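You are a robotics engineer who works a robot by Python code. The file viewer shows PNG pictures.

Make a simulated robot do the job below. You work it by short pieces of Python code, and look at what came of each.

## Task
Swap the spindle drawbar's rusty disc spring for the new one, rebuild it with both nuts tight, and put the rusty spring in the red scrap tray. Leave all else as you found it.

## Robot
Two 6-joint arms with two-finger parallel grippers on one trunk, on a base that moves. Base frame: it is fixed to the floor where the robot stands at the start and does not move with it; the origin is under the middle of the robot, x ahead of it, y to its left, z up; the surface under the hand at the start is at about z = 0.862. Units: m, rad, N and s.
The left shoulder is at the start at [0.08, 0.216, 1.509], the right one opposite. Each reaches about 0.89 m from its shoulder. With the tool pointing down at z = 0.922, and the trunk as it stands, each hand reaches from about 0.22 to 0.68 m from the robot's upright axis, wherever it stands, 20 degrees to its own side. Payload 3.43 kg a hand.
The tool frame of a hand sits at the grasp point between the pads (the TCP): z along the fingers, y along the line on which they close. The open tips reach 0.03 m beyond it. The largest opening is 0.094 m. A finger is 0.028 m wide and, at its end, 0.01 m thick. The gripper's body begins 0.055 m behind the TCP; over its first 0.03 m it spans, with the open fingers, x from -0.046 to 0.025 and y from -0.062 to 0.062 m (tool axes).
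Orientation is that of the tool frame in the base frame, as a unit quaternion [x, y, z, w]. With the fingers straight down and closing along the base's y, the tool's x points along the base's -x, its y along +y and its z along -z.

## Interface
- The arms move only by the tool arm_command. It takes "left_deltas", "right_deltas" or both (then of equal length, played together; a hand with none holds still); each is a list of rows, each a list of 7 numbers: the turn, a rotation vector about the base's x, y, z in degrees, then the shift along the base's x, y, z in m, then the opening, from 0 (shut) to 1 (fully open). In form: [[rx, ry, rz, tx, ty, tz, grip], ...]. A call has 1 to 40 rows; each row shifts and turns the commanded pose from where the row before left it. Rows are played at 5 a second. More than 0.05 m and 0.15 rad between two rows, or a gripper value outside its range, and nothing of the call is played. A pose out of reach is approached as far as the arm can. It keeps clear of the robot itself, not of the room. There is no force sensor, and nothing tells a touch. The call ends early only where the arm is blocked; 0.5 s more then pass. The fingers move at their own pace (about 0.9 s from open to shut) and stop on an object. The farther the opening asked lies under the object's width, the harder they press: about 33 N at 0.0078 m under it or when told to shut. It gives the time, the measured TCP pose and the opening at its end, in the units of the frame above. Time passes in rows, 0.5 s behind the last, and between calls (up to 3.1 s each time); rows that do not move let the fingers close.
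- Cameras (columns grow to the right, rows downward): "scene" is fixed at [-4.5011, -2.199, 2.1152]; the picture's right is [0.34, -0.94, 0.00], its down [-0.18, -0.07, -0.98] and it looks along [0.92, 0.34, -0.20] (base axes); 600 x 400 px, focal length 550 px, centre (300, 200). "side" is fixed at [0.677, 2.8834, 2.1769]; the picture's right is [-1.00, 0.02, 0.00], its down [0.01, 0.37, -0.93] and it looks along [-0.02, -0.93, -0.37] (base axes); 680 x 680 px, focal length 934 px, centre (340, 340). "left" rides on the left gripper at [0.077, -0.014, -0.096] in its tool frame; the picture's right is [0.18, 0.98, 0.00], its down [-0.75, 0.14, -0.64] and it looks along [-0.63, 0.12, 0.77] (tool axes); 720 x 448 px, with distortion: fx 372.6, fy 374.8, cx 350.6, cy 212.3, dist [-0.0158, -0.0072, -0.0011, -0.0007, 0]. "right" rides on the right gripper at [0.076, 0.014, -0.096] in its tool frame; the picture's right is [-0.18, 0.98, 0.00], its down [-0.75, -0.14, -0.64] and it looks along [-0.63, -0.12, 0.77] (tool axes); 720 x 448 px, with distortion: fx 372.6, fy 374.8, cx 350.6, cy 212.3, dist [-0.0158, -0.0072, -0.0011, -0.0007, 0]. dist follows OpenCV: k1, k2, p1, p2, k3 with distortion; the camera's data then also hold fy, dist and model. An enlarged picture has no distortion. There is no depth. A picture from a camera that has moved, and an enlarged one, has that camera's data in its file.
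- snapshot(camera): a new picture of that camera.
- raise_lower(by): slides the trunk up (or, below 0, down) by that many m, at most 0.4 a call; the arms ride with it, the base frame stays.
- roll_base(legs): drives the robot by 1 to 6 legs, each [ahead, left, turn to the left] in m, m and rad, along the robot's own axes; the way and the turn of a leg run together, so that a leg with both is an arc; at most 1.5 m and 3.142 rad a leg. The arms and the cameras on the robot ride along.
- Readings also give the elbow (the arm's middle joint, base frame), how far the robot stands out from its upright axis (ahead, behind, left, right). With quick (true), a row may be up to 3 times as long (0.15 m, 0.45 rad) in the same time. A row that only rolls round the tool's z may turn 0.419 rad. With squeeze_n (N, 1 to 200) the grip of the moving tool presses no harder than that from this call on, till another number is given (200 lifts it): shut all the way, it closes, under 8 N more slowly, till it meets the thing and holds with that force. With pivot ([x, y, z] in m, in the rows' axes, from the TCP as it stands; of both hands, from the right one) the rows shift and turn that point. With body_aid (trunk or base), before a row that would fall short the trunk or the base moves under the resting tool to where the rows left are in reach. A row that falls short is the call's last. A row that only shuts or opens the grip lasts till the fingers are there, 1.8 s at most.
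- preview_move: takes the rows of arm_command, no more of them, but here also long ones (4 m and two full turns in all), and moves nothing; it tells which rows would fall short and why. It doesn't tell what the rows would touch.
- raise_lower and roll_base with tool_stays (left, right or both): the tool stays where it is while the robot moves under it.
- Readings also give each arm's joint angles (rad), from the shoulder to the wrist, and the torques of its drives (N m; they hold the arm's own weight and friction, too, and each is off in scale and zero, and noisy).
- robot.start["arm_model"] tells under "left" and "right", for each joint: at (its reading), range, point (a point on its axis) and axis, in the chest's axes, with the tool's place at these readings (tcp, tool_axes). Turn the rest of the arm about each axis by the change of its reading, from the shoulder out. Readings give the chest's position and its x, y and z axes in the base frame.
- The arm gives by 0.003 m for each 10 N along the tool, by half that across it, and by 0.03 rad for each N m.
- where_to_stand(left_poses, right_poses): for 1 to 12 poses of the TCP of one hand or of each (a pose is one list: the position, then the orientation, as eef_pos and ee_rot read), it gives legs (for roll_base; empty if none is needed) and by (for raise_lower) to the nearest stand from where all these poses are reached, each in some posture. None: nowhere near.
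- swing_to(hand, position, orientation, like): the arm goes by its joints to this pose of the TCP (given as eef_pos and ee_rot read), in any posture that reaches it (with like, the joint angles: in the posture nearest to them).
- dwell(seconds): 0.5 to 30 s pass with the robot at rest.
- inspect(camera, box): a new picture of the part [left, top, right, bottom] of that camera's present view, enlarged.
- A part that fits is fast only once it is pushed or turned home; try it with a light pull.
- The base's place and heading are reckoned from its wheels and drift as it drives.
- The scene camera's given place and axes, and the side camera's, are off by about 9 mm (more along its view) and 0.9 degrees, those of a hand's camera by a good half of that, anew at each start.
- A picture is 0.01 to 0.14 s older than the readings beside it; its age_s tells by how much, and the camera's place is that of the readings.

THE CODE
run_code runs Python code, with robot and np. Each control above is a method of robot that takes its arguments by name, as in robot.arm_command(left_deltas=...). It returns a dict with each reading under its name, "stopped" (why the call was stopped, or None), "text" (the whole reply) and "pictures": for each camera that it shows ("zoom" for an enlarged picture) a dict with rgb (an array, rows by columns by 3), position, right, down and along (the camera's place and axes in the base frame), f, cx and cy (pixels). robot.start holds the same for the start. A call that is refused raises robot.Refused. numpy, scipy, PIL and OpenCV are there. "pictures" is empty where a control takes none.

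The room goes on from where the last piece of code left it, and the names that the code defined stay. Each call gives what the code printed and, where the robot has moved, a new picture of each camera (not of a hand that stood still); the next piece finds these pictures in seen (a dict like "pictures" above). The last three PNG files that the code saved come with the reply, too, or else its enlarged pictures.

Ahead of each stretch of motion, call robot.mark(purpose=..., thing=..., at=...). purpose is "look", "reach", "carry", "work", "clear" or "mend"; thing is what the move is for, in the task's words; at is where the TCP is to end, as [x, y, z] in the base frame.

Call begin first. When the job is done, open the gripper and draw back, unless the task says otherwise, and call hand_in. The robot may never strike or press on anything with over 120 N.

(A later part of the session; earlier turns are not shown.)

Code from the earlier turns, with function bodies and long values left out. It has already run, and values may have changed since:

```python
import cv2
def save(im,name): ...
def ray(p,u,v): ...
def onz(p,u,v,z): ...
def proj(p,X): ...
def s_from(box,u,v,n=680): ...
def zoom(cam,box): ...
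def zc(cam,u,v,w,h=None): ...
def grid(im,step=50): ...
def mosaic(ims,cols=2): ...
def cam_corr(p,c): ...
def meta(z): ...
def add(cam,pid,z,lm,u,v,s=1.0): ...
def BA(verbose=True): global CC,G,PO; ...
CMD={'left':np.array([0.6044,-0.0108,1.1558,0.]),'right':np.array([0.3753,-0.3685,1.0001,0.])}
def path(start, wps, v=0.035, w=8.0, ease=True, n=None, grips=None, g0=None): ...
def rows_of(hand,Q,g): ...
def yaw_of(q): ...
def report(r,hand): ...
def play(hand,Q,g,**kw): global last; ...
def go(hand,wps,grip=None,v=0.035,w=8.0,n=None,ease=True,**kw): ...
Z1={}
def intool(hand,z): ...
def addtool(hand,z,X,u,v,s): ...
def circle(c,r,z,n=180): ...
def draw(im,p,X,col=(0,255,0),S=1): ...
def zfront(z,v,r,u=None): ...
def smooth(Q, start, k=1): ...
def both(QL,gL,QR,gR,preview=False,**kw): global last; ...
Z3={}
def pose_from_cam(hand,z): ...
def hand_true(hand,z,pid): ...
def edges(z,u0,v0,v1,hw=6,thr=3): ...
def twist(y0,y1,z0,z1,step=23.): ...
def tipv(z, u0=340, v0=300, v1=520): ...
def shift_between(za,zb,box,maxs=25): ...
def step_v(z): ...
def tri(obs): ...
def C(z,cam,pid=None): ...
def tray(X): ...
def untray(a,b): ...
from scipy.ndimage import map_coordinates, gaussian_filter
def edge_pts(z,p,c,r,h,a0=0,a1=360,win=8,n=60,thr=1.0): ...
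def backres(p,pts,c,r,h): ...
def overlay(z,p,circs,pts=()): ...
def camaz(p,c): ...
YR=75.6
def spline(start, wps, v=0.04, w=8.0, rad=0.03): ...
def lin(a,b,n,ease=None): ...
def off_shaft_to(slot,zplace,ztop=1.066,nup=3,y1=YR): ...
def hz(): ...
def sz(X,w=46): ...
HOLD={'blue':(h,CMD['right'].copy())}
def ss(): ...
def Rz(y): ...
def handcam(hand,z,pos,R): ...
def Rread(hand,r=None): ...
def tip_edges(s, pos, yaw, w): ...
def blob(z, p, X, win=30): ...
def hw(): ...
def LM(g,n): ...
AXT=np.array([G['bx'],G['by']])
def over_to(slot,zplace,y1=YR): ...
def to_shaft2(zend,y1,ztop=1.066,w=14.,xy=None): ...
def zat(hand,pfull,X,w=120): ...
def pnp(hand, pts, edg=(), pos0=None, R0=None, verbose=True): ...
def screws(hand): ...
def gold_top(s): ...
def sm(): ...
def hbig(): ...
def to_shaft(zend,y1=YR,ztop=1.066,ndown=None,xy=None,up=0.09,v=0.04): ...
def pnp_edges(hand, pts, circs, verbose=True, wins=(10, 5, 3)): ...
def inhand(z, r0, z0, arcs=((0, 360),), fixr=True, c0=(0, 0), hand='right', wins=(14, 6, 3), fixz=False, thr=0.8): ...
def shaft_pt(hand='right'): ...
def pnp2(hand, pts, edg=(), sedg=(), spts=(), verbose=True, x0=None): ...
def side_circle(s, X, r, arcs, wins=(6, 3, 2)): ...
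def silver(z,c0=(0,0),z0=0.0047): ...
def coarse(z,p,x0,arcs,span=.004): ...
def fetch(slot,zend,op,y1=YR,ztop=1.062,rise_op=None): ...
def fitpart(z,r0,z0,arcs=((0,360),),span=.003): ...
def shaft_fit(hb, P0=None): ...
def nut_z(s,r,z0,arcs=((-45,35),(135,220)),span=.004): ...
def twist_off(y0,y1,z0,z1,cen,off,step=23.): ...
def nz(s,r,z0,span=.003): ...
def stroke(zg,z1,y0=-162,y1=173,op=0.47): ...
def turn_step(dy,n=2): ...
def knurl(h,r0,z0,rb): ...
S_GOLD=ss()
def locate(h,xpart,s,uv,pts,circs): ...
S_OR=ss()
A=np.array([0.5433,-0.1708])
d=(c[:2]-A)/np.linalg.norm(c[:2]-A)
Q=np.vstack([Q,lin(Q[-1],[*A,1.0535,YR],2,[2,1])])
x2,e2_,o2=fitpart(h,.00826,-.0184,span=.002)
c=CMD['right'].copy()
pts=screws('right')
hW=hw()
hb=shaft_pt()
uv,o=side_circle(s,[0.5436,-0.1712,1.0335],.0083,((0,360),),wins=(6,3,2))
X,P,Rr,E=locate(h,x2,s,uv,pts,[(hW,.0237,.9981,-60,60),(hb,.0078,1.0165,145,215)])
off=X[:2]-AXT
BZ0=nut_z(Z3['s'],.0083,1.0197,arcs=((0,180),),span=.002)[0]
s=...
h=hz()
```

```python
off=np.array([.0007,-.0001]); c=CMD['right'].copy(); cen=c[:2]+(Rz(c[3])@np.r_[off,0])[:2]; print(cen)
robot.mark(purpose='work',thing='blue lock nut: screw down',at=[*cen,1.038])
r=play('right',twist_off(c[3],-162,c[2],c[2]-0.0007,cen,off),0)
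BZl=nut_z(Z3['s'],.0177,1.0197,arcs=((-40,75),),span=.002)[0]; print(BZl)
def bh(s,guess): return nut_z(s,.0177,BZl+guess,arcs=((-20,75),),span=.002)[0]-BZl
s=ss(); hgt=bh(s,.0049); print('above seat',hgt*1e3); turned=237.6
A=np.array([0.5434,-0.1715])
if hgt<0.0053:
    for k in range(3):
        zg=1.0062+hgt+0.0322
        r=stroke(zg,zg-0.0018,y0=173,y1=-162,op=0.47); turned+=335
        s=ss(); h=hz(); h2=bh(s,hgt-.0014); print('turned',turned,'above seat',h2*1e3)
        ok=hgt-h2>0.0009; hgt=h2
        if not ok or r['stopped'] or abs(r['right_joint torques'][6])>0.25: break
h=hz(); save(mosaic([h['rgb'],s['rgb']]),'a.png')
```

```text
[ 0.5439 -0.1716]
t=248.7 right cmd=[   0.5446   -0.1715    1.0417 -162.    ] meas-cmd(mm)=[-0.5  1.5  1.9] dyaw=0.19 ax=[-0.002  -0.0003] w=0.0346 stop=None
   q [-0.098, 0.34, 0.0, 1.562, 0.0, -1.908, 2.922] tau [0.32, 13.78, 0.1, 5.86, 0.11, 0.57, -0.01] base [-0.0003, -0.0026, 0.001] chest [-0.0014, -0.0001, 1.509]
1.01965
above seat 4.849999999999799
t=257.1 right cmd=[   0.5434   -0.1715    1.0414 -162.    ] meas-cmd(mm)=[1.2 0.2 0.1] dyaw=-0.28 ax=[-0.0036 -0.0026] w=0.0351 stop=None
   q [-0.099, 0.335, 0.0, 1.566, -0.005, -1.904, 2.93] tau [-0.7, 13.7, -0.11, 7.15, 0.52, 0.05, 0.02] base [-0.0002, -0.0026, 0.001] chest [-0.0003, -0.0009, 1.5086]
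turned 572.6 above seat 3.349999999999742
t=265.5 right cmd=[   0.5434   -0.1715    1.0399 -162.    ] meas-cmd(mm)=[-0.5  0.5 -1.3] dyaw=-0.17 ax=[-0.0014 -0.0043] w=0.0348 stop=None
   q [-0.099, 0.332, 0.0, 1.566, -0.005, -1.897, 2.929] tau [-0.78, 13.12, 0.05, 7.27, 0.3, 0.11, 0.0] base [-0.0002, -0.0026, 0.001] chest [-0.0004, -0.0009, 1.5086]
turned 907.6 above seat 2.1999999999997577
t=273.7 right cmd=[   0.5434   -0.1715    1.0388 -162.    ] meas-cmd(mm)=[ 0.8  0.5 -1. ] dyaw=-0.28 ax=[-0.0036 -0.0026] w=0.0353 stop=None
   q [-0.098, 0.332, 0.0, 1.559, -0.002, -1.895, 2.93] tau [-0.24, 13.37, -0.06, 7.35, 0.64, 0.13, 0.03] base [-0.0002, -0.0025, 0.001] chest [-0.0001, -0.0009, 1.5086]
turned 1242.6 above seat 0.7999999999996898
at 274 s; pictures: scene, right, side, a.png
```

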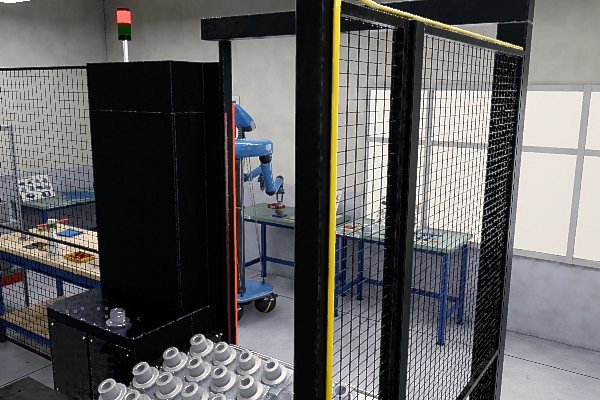

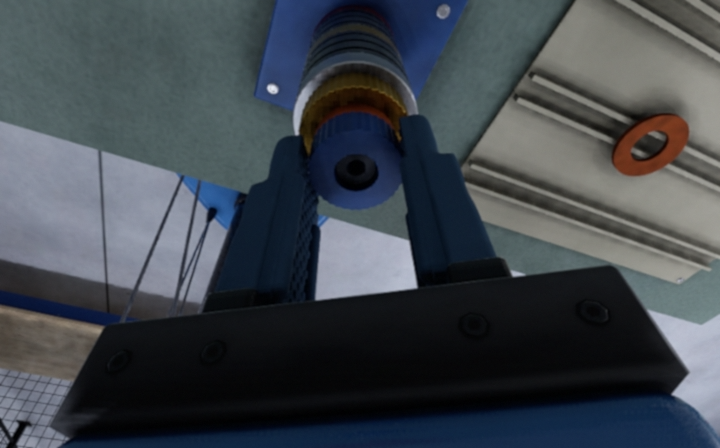

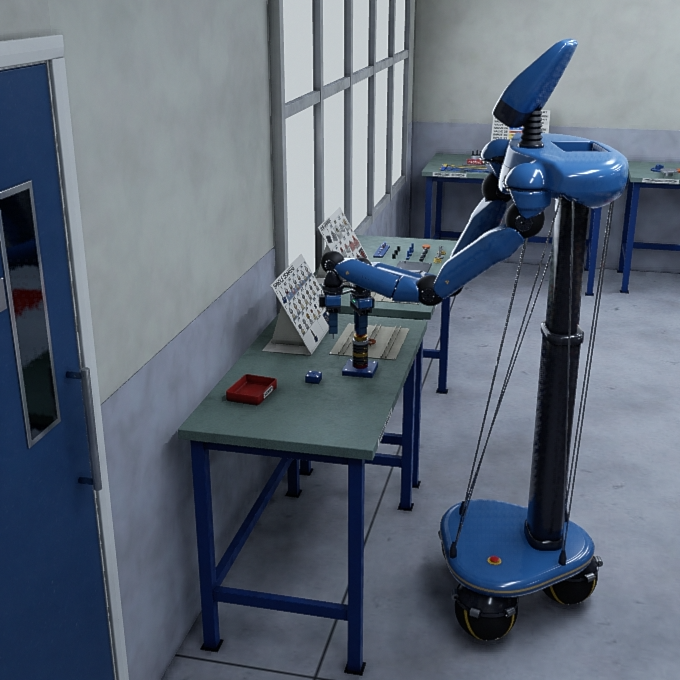

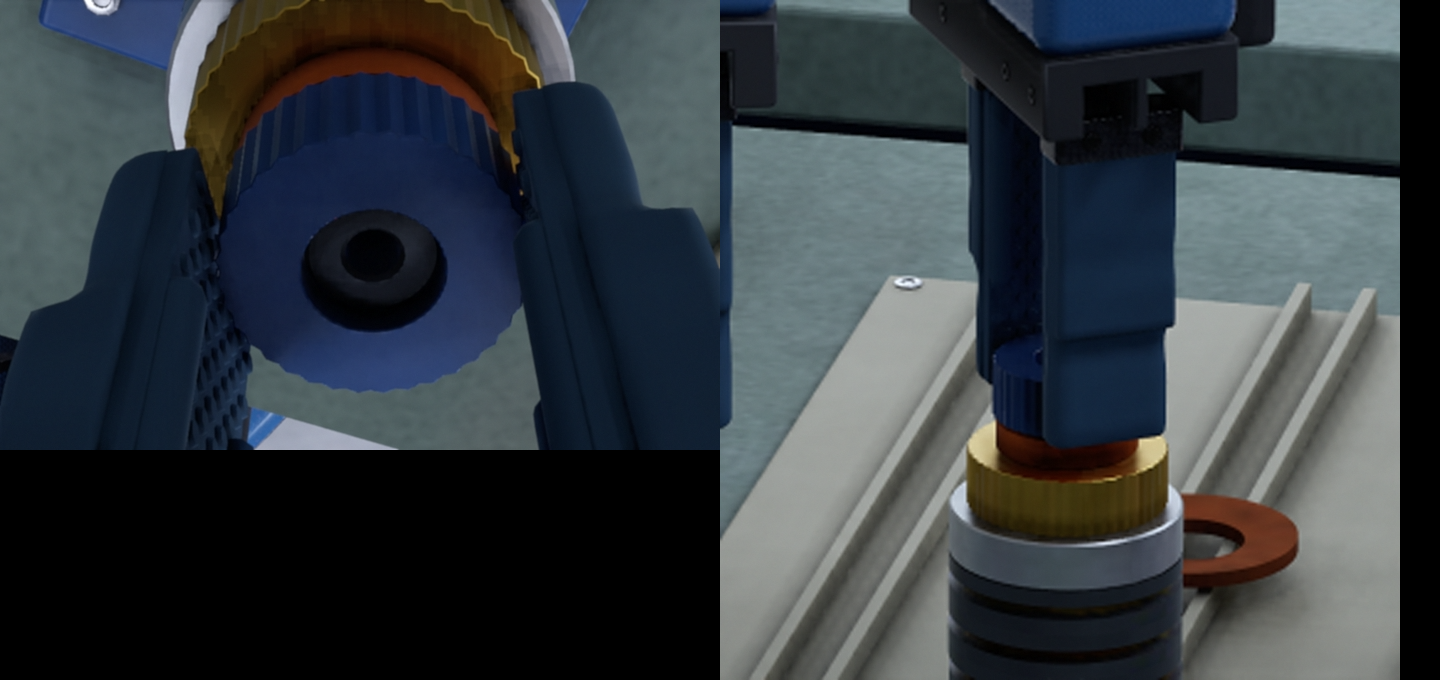

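```python
zg=1.0062+0.0008+0.0324
r=stroke(zg,zg-0.0010,y0=125,y1=-80,op=0.47)
TL=[(-80,r['right_joint torques'][6],hz())]
while abs(r['right_joint torques'][6])<0.22 and CMD['right'][3]>-130 and not r['stopped']:
    r=turn_step(-14,1)
r=turn_step(-15,2)
K=[knurl(t[2],.0177,-.0187,.00826) for t in TL]; N=K[0][0]
print(N,[(t[0],t[1],round(np.degrees(-np.angle(k[1][N]))/N,2)) for t,k in zip(TL,K)])
s=ss(); print('above seat',(nut_z(s,.0083,BZ0,arcs=((0,180),),span=.002)[0]-BZ0)*1e3)
save(mosaic([TL[-2][2]['rgb'],TL[-1][2]['rgb'],s['rgb']]),'a.png')
```

```text
t=280.6 right cmd=[  0.5434  -0.1715   1.0384 -80.    ] meas-cmd(mm)=[ 0.7 -0.5 -2.7] dyaw=0.14 ax=[ 0.0015 -0.0013] w=0.0349 stop=None
   q [-0.096, 0.328, 0.0, 1.562, -0.002, -1.887, 1.491] tau [-0.47, 13.06, -0.02, 7.42, 0.76, -0.46, 0.27] base [-0.0002, -0.0026, 0.001] chest [0.0015, -0.0015, 1.5084]
t=281.4 right cmd=[  0.5434  -0.1715   1.0384 -95.    ] meas-cmd(mm)=[ 0.  0. -2.] dyaw=0.22 ax=[ 0.0011 -0.0071] w=0.0349 stop=None
   q [-0.099, 0.33, 0.0, 1.559, -0.007, -1.888, 1.752] tau [-0.21, 14.36, 0.03, 7.16, 0.4, -0.17, 0.28] base [-0.0002, -0.0026, 0.001] chest [0.0012, -0.0016, 1.5084]
36 [(-80, 0.27, np.float64(-0.48)), (np.float64(-95.0), 0.28, np.float64(1.79))]
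above seat -0.1500000000000945
at 281 s; pictures: scene, right, side, a.png
```

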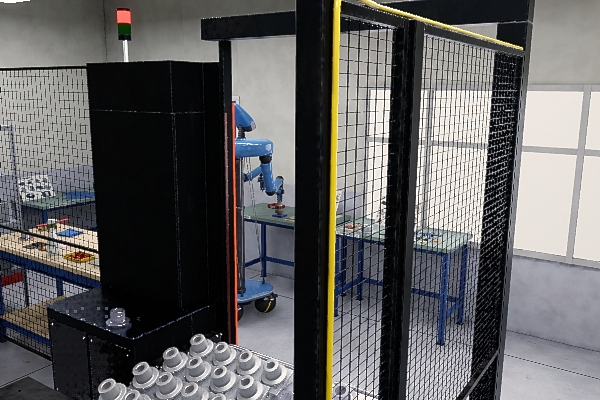

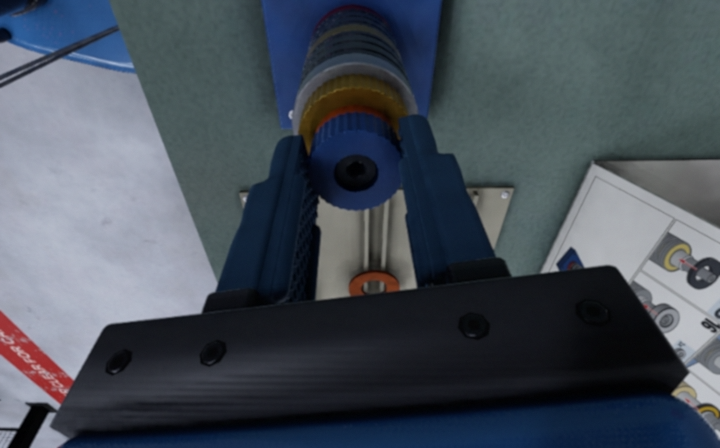

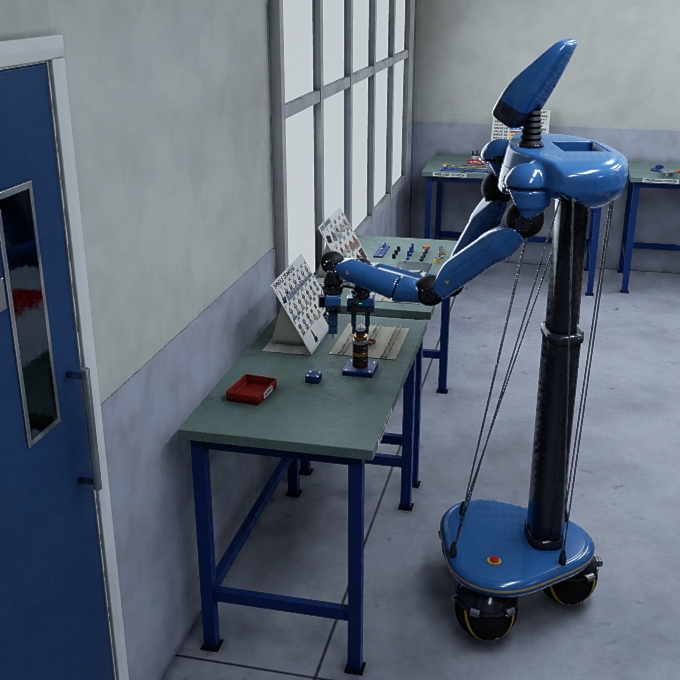

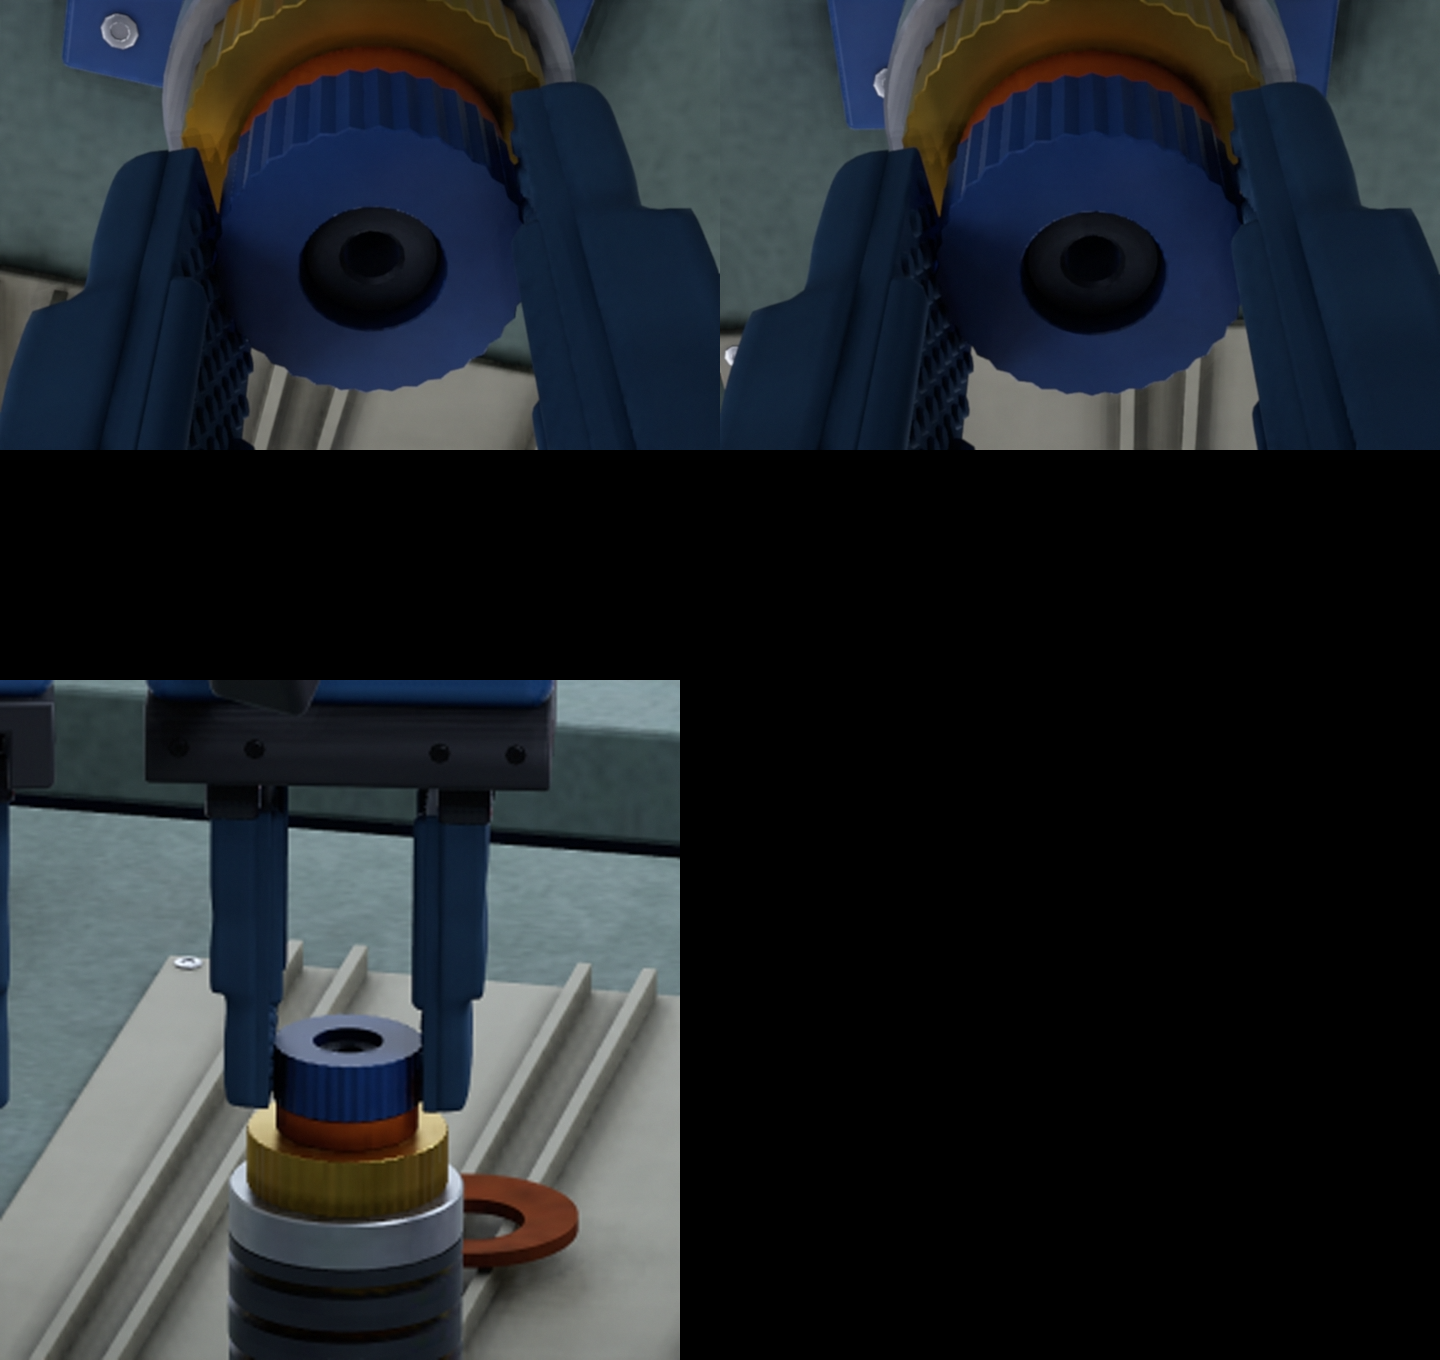

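```python
def side_phase(s,r0,zs,N):
    p=C(s,'side'); a=np.radians(np.arange(45,135,.25)); im=s['rgb'].astype(float).sum(2)
    v=np.mean([map_coordinates(im,(proj(p,np.c_[AXT[0]+r0*np.cos(a),AXT[1]+r0*np.sin(a),np.full(len(a),z)])-.5)[:,::-1].T,order=1) for z in zs],0)
    v=v-gaussian_filter(v,25); F=(v*np.hanning(len(a))*np.exp(-1j*N*a)).sum(); return round(np.degrees(-np.angle(F))/N,2),round(abs(F))
zsb=np.linspace(1.009,1.017,6)
print('start',side_phase(Z3['s'],.0178,zsb,36),'now',side_phase(s,.0178,zsb,36))
r=turn_step(-14,2); s2=ss(); print('after',side_phase(s2,.0178,zsb,36))
K=[knurl(t[2],.0177,-.0187,.00826) for t in TL]
print([(t[0],t[1],round(np.degrees(-np.angle(k[1][36]))/36,2)) for t,k in zip(TL,K)])
zsg=np.linspace(.988,.996,6)
for N in(46,47,48): print('gold',N,side_phase(Z3['s'],.0238,zsg,N),side_phase(S_GOLD,.0238,zsg,N),side_phase(s2,.0238,zsg,N))
save(cv2.resize(np.hstack([q['rgb'][320:560,220:480] for q in(Z3['s'],s,s2)]),None,fx=2,fy=2,interpolation=cv2.INTER_CUBIC),'a.png')
```

```text
start (np.float64(-2.21), 576) now (np.float64(-2.74), 1207)
t=282.2 right cmd=[   0.5434   -0.1715    1.0384 -109.    ] meas-cmd(mm)=[-0.1  0.  -2. ] dyaw=0.45 ax=[-0.0005 -0.0028] w=0.0349 stop=None
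   q [-0.099, 0.33, 0.0, 1.559, -0.005, -1.888, 1.993] tau [-1.15, 14.6, -0.06, 7.21, 0.7, -0.18, 0.37] base [-0.0002, -0.0027, 0.001] chest [0.0012, -0.002, 1.5084]
after (np.float64(4.12), 1017)
[(-80, 0.27, np.float64(-0.48)), (np.float64(-95.0), 0.28, np.float64(1.79)), (np.float64(-109.0), 0.37, np.float64(1.97))]
gold 46 (np.float64(-1.66), 420) (np.float64(0.36), 204) (np.float64(-0.02), 204)
gold 47 (np.float64(0.17), 479) (np.float64(1.98), 275) (np.float64(1.72), 286)
gold 48 (np.float64(1.96), 516) (np.float64(3.69), 333) (np.float64(3.48), 346)
at 282 s; pictures: scene, right, side, a.png
```

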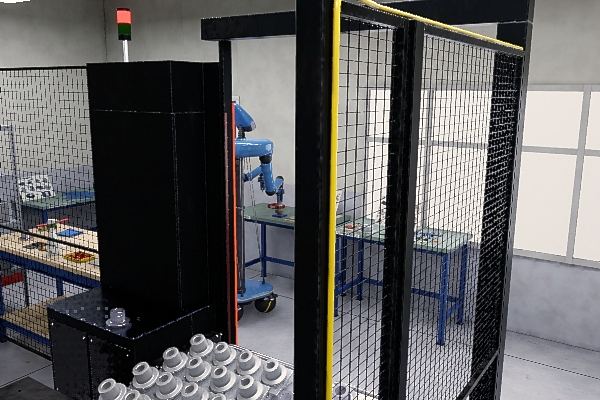

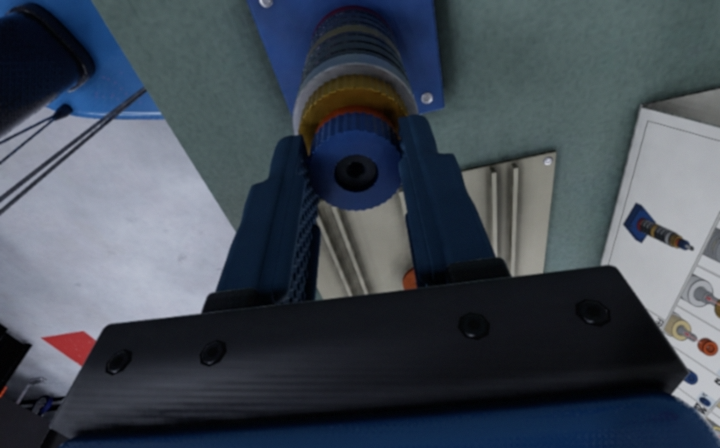

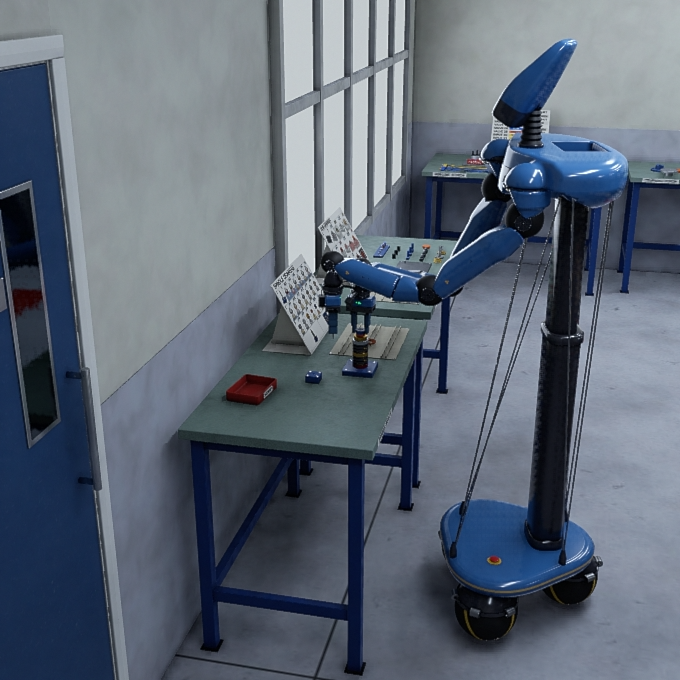

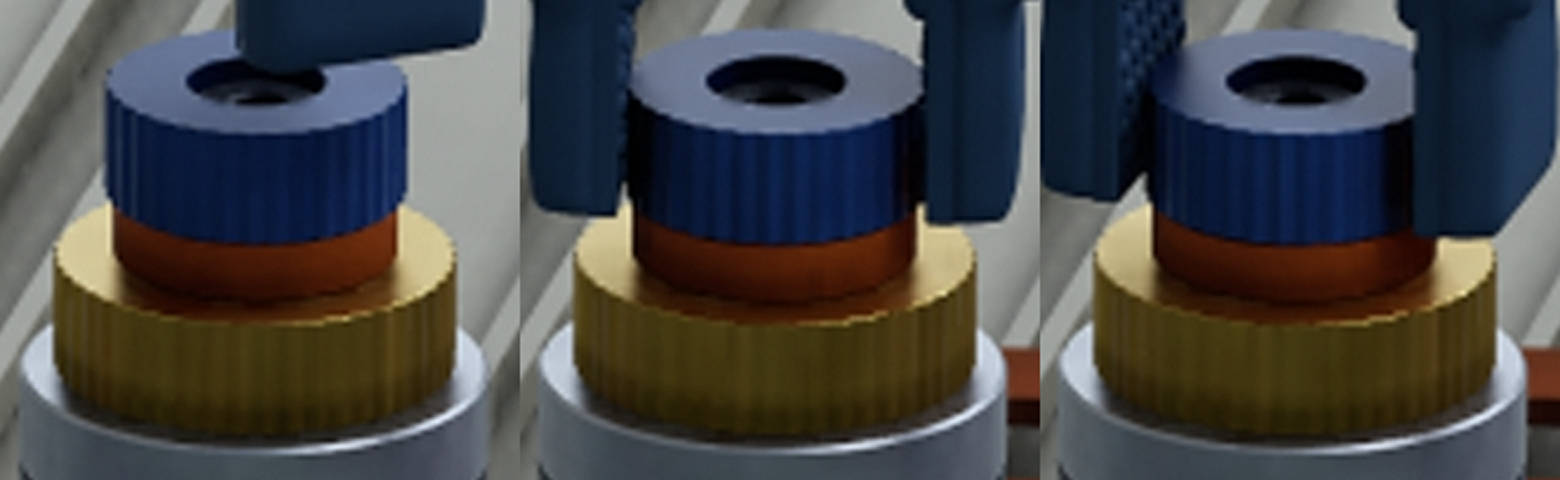

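```python
SP=[]
def probe(dy,n):
    r=turn_step(dy,n); s=ss(); k=knurl(TL[-1][2],.0177,-.0187,.00826)
    SP.append(s); print('   side phase',side_phase(s,.0178,zsb,36),'hand phase',round(np.degrees(-np.angle(k[1][36]))/36,2),'height',round((nut_z(s,.0083,BZ0,arcs=((0,180),),span=.001)[0]-BZ0)*1e3,2)); return r
r=probe(-22,3)
r=probe(-4,1)
```

```text
t=283.2 right cmd=[   0.5434   -0.1715    1.0384 -131.    ] meas-cmd(mm)=[-0.5  2.2 -2.6] dyaw=0.65 ax=[-0.0046 -0.0043] w=0.035 stop=None
   q [-0.098, 0.33, 0.0, 1.557, -0.003, -1.89, 2.372] tau [1.05, 14.43, 0.02, 7.12, 0.05, -0.41, 0.43] base [-0.0002, -0.0025, 0.001] chest [0.0014, -0.0, 1.508]
   side phase (np.float64(0.66), 141) hand phase 3.77 height -0.25
t=283.7 right cmd=[   0.5434   -0.1715    1.0384 -135.    ] meas-cmd(mm)=[-0.2  2.5 -2.5] dyaw=0.28 ax=[-0.004 -0.006] w=0.0351 stop=None
   q [-0.101, 0.333, 0.0, 1.553, -0.005, -1.892, 2.449] tau [0.27, 15.65, 0.05, 8.09, 0.06, -0.16, 0.35] base [-0.0002, -0.0026, 0.001] chest [0.0007, 0.0004, 1.5081]
   side phase (np.float64(4.32), 228) hand phase -3.71 height -0.25
at 284 s; pictures: scene, right, side, 419_zoom.png, 421_zoom.png, 422_zoom.png
```

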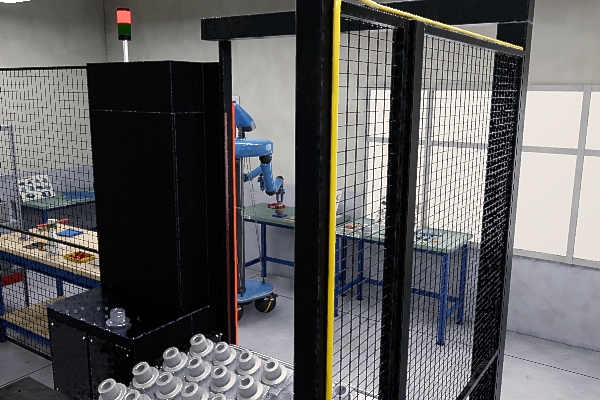

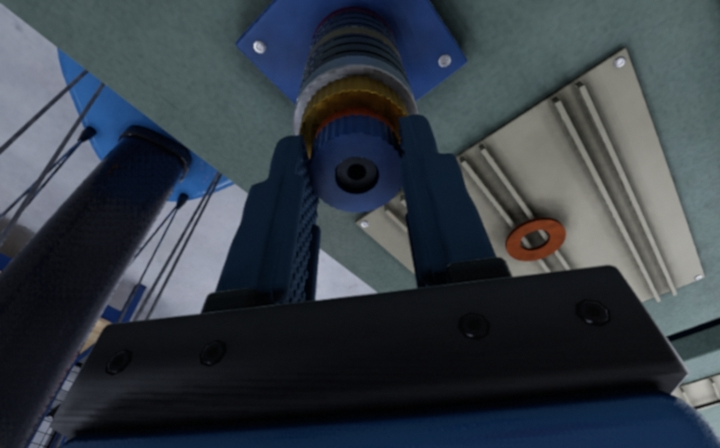

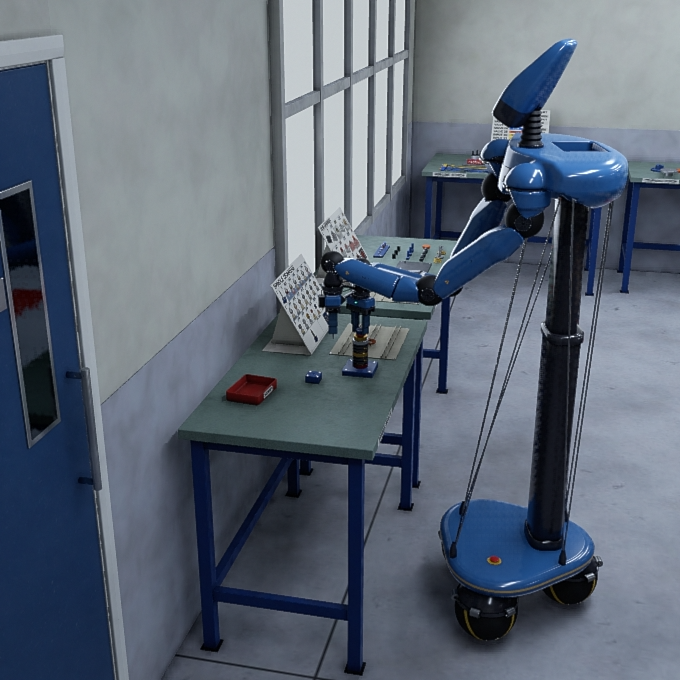

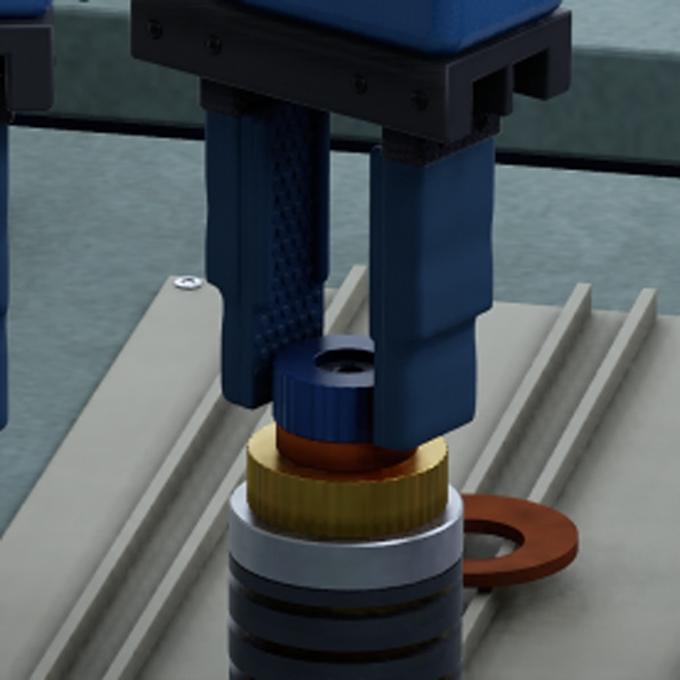

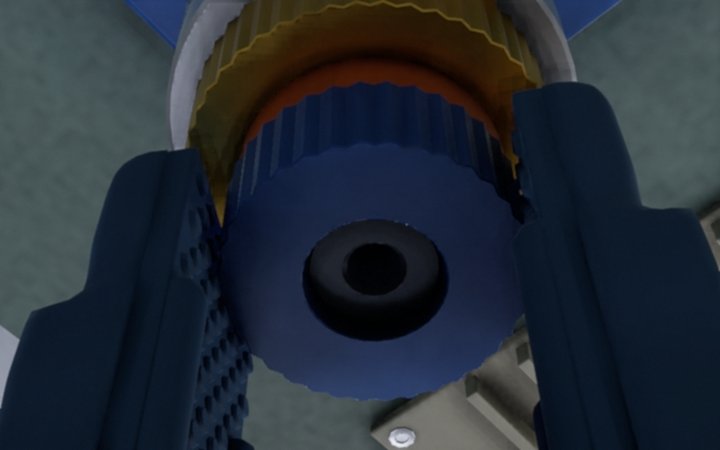

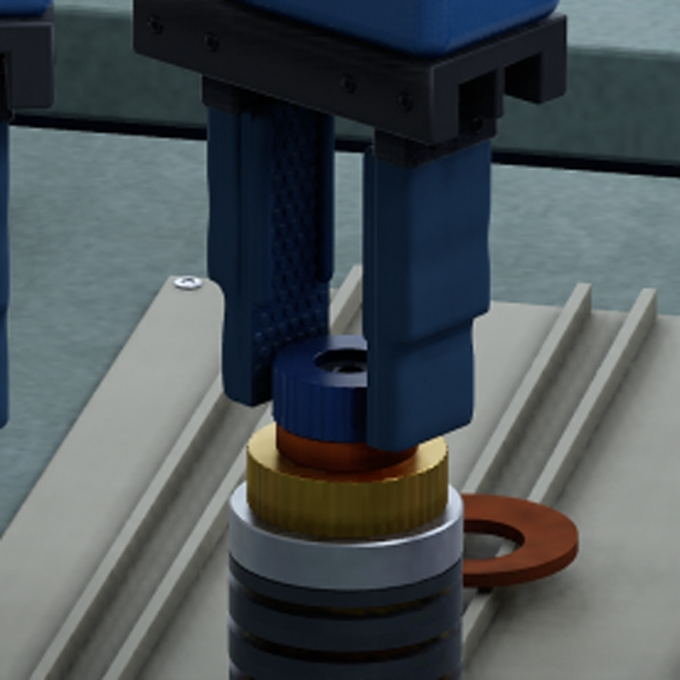

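```python
def fine_z(s,r,z0,arcs):
    p=C(s,'side'); zz=z0
    for win in(3,2):
        P=np.vstack([edge_pts(s,p,AXT,r,zz,a,b,win=win,n=int(b-a),thr=2) for a,b in arcs])
        Cc=proj(p,circle(AXT,r,zz,1440)); a=np.linspace(0,360,1440); out=[]
        for pt in P:
            i=np.linalg.norm(Cc-pt,axis=1).argmin(); out.append((pt[1]-np.interp(0,[0],[Cc[i,1]]),a[i]))
        zz-=np.mean([o[0] for o in out])/3920
    return round(zz*1e3,3)
for nm,q in[('start',Z3['s']),('start',Z1['s'] and HOLD['orange_up'][1]),('after gold',S_GOLD),('after orange',S_OR),('now',s2),('now',SP[0])]:
    print(nm,'gold front edge',fine_z(q,.0238,.9981,((60,100),)),'silver',fine_z(q,.028,.972,((60,120),)))
for nm,q in[('start',Z3['s']),('-95',s),('-109',s2),('-131',SP[0]),('-135',SP[1])]:
    print(nm,'blue top front',fine_z(q,.0178,1.0197,((45,85),)),'blue bottom',fine_z(q,.0178,1.0058,((45,85),)))
```

```text
start gold front edge 998.502 silver 972.454
start gold front edge 998.158 silver 972.454
after gold gold front edge 998.027 silver 972.525
after orange gold front edge 998.557 silver 972.523
now gold front edge 998.293 silver 972.523
now gold front edge 998.247 silver 972.526
start blue top front 1019.872 blue bottom 1005.896
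-95 blue top front 1019.855 blue bottom 1005.799
-109 blue top front 1019.827 blue bottom 1005.714
-131 blue top front 1019.777 blue bottom 1005.708
-135 blue top front 1019.777 blue bottom 1005.684
at 284 s; pictures: none, as the robot has not moved
```

```python
slot=HOLD['rusty'][1][:2]; YQ=-104.4
c=CMD['right'].copy()
QR,gR=fetch(slot,0.9040,0.73,y1=YQ,rise_op=0.52)
QR=np.vstack([c,c,QR]); gR=np.r_[0.52,0.52,gR]
PL=np.array([0.5436,-0.1716,1.079,0])   # left hand over the bore
cl=CMD['left'].copy()
QLm=spline(cl,[[0.556,-0.14,1.102,0],[*PL[:2],1.092,0],PL],rad=[.04,.01],v=0.032)
QL=np.vstack([np.tile(cl,(7,1)),QLm])
n=max(len(QL),len(QR)); print(len(QL),len(QR),[round(float(np.linalg.norm(QR[min(i,len(QR)-1),:2]-QL[min(i,len(QL)-1),:2])),2) for i in range(n)])
print(both(QL,0,QR,gR,preview=True))
# the left arm's own path against the right hand
print(QR[:,:3].round(3).tolist())
```

```text
17 15 [0.25, 0.25, 0.25, 0.27, 0.31, 0.34, 0.38, 0.4, 0.41, 0.41, 0.4, 0.37, 0.34, 0.31, 0.28, 0.25, 0.25]
every row is in reach
[[0.543, -0.172, 1.038], [0.543, -0.172, 1.038], [0.543, -0.172, 1.051], [0.539, -0.194, 1.062], [0.533, -0.23, 1.059], [0.527, -0.266, 1.051], [0.522, -0.299, 1.037], [0.516, -0.331, 1.021], [0.511, -0.364, 1.005], [0.505, -0.396, 0.989], [0.502, -0.416, 0.96], [0.501, -0.418, 0.929], [0.501, -0.418, 0.916], [0.501, -0.418, 0.908], [0.501, -0.418, 0.904]]
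at 284 s; pictures: scene, side
```

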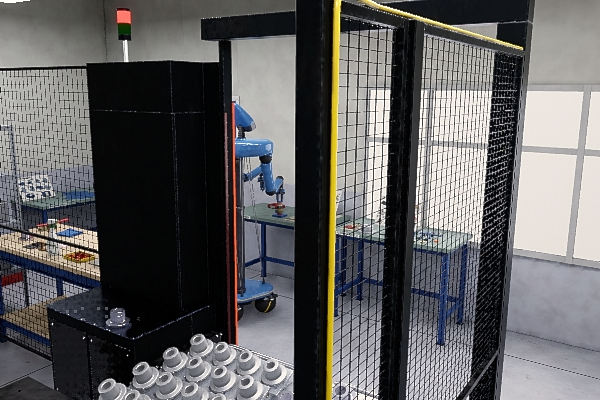

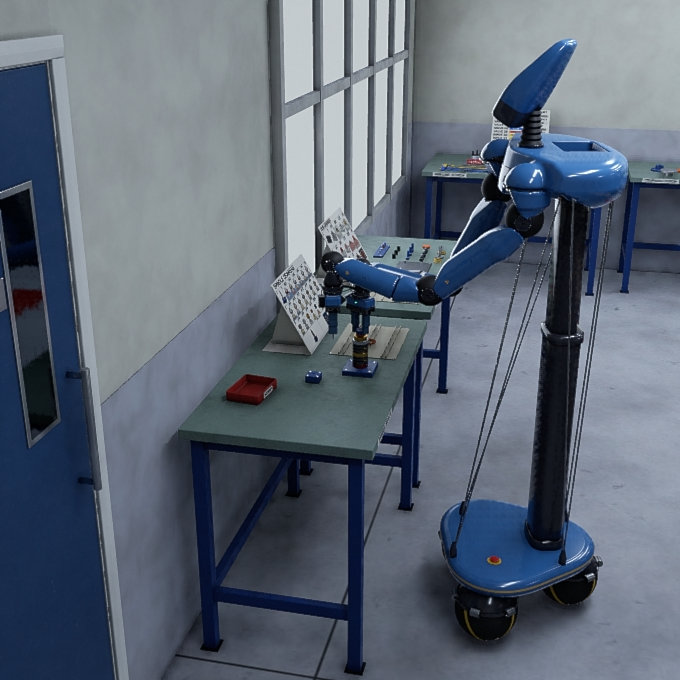

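```python
keep=CMD['right'].copy(); up=c+[0,0,0.020,0]; CMD['right']=up.copy()
QR,gR=fetch(slot,0.9030,0.73,y1=YQ,rise_op=0.52); CMD['right']=keep
QR=np.vstack([c,c,lin(c,up,2),QR]); gR=np.r_[0.52,0.52,0.52,0.52,gR]
QL=np.vstack([np.tile(cl,(8,1)),QLm])
print(both(QL,0,QR,gR,preview=True))
robot.mark(purpose='carry',thing='top pin back to the drawbar (right hand clears to the rusty spring)',at=[0.5436,-0.1712,1.053])
r=both(QL,0,QR,gR)
ptsL=screws('left')
hl=zoom('left',[292,95,412,170]); hl2=zoom('left',[242,20,462,157]); s=ss(); h=hbig()
save(mosaic([grid(z['rgb']) for z in(hl,hl2,h,s)]),'a.png')
```

```text
every row is in reach
t=288.2 left cmd=[ 0.5436 -0.1716  1.079   0.    ] meas-cmd(mm)=[-1.6 -0.4 -0.4] dyaw=0.11 ax=[ 0.002 -0.002] w=0.0145 stop=None
   q [-0.698, 0.787, 0.0, 0.916, 0.002, -1.702, 0.7] tau [-0.97, 16.79, 1.37, 11.22, -0.18, -0.21, 0.07] base [-0.0002, -0.0026, 0.001] chest [0.0005, 0.0001, 1.5082]
t=288.2 right cmd=[   0.5013   -0.4177    0.903  -104.4   ] meas-cmd(mm)=[-1.9  1.2 -2.5] dyaw=-0.30 ax=[-0.0004 -0.0028] w=0.069 stop=None
   q [0.447, 0.33, 0.0, 1.129, -0.003, -1.457, 1.381] tau [0.81, 14.08, 0.01, 7.3, -0.03, -0.03, -0.05] base [-0.0002, -0.0026, 0.001] chest [0.0005, 0.0001, 1.5082]
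b+- 1.13; b-+ 1.11;
at 288 s; pictures: scene, right, left, side, a.png
```

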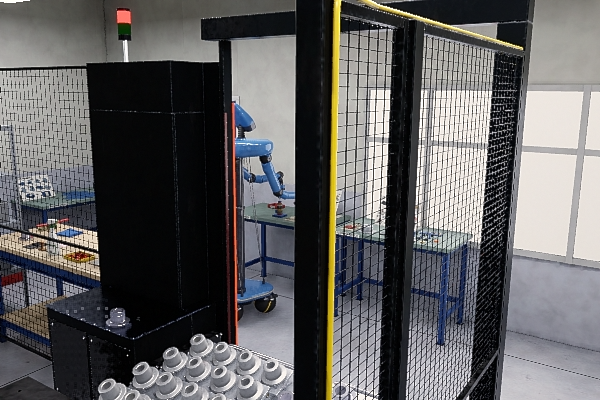

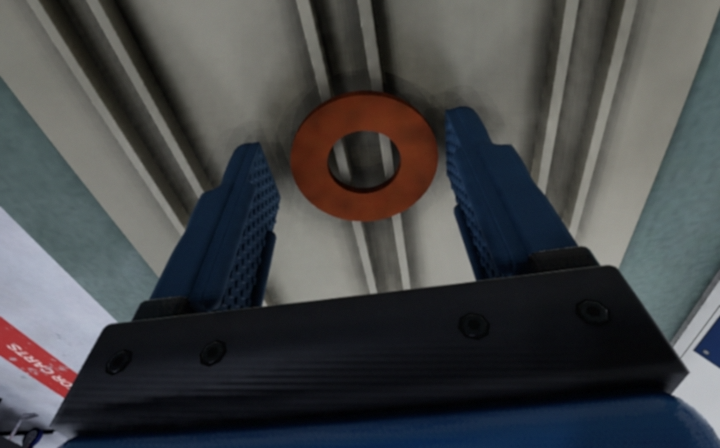

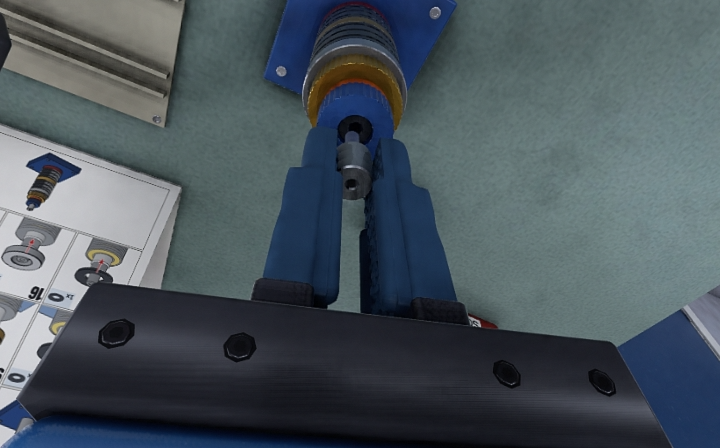

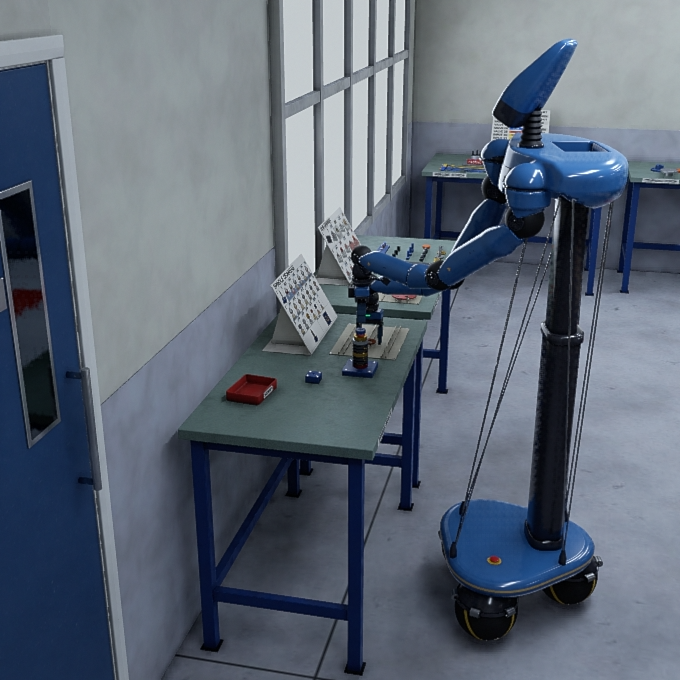

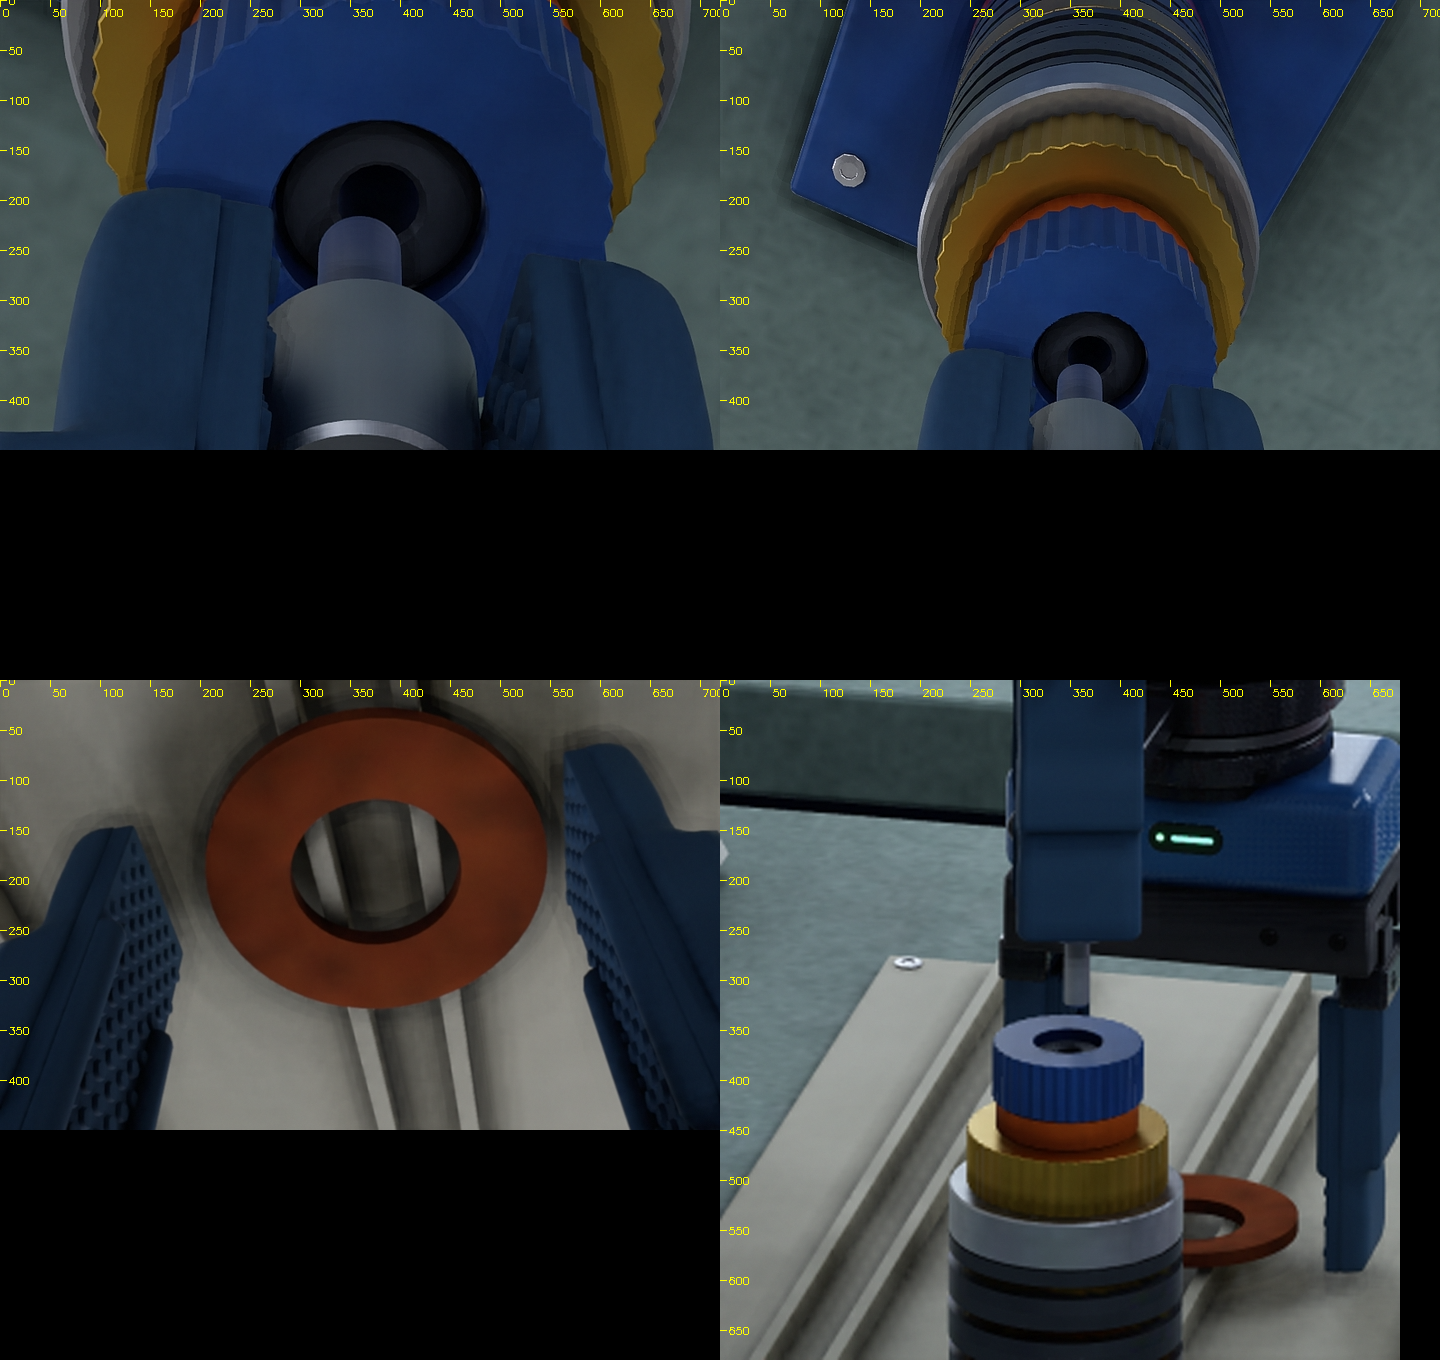

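```python
def pin_off(hl,s,ptsL,hole,ucam,vcam,vs):
    P,R=pnp('left',ptsL+[(hl,LM(G,'shaft'),*hole,1.5)])
    row=s['rgb'][vs[0]:vs[1]].astype(float).mean(0); g=np.linalg.norm(np.gradient(row,axis=0),axis=1)
    print('side edges',[(i,int(g[i])) for i in range(325,380) if g[i]>g[i-1] and g[i]>=g[i+1] and g[i]>4])
    return P,R
P,Rl=pin_off(hl,s,ptsL,(379,201),360,251,(280,315))
Xp,e=tri([(handcam('left',hl,P,Rl),360,251),(C(s,'side'),356.3,321)]); print('pin tip',Xp,((Xp[:2]-AXT)*1e3).round(2),e,'in hand',Rl.T@(Xp-P))
xr,er,o=fitpart(h,.028,-.0225,arcs=((-70,70),(100,130),(230,260))); print('rusty',xr,er)
```

```text
pose [ 0.542  -0.1729  1.08  ] off axis mm [-1.69 -1.79] true-cmd [-1.63 -1.34  0.95] sd [0.34 0.17 0.55] tilt [-0.0011 -0.0031] cost 2.78
side edges [(330, 5), (343, 29), (348, 6), (369, 35)]
pin tip [ 0.5417 -0.173   1.029 ] [-1.96 -1.87] [array([-0.2,  0.5]), array([0.1, 0.1])] in hand [-0.0002  0.0001 -0.0509]
rusty [ 0.0005  0.0029 -0.0226  0.028 ] 0.02424023402786829
at 288 s; pictures: none, as the robot has not moved
```

```python
cl=CMD['left'].copy(); cl[:3]+=[0.0018,0.0017,-0.007]
cr=CMD['right'].copy(); cr[:3]+=Rz(YQ)@np.array([0.0003,0.0024,0.0018])
r=both([cl,cl,cl,cl],0,[cr,cr,cr,cr],[0.73,0,0,0])
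ptsL=screws('left'); hl=zoom('left',[292,95,412,170]); s=ss(); h=hbig()
save(mosaic([grid(z['rgb']) for z in(hl,h,s)]),'a.png')
row=s['rgb'][300:335].astype(float).mean(0); g=np.linalg.norm(np.gradient(row,axis=0),axis=1); print([(i,int(g[i])) for i in range(325,380) if g[i]>g[i-1] and g[i]>=g[i+1] and g[i]>4])
```

```text
t=289.4 left cmd=[ 0.5454 -0.1699  1.072   0.    ] meas-cmd(mm)=[-1.7 -1.4  0.6] dyaw=0.11 ax=[ 0.002 -0.002] w=0.0145 stop=None
   q [-0.693, 0.789, 0.0, 0.894, 0.002, -1.681, 0.695] tau [-1.15, 17.29, 1.42, 11.31, -0.24, -0.28, 0.06] base [-0.0002, -0.0026, 0.001] chest [-0.0003, 0.0001, 1.5088]
t=289.4 right cmd=[   0.5036   -0.4186    0.9048 -104.4   ] meas-cmd(mm)=[-2.6  0.3 -2.1] dyaw=-0.30 ax=[-0.0004 -0.0028] w=0.0548 stop=None
   q [0.445, 0.34, 0.0, 1.121, -0.003, -1.461, 1.381] tau [0.61, 14.18, 0.03, 7.1, 0.09, 0.06, -0.07] base [-0.0002, -0.0026, 0.001] chest [-0.0003, 0.0001, 1.5088]
b+- 1.14; b-+ 1.12; [(335, 22), (340, 5), (362, 30), (365, 9), (372, 5)]
at 289 s; pictures: scene, right, left, side, a.png
```

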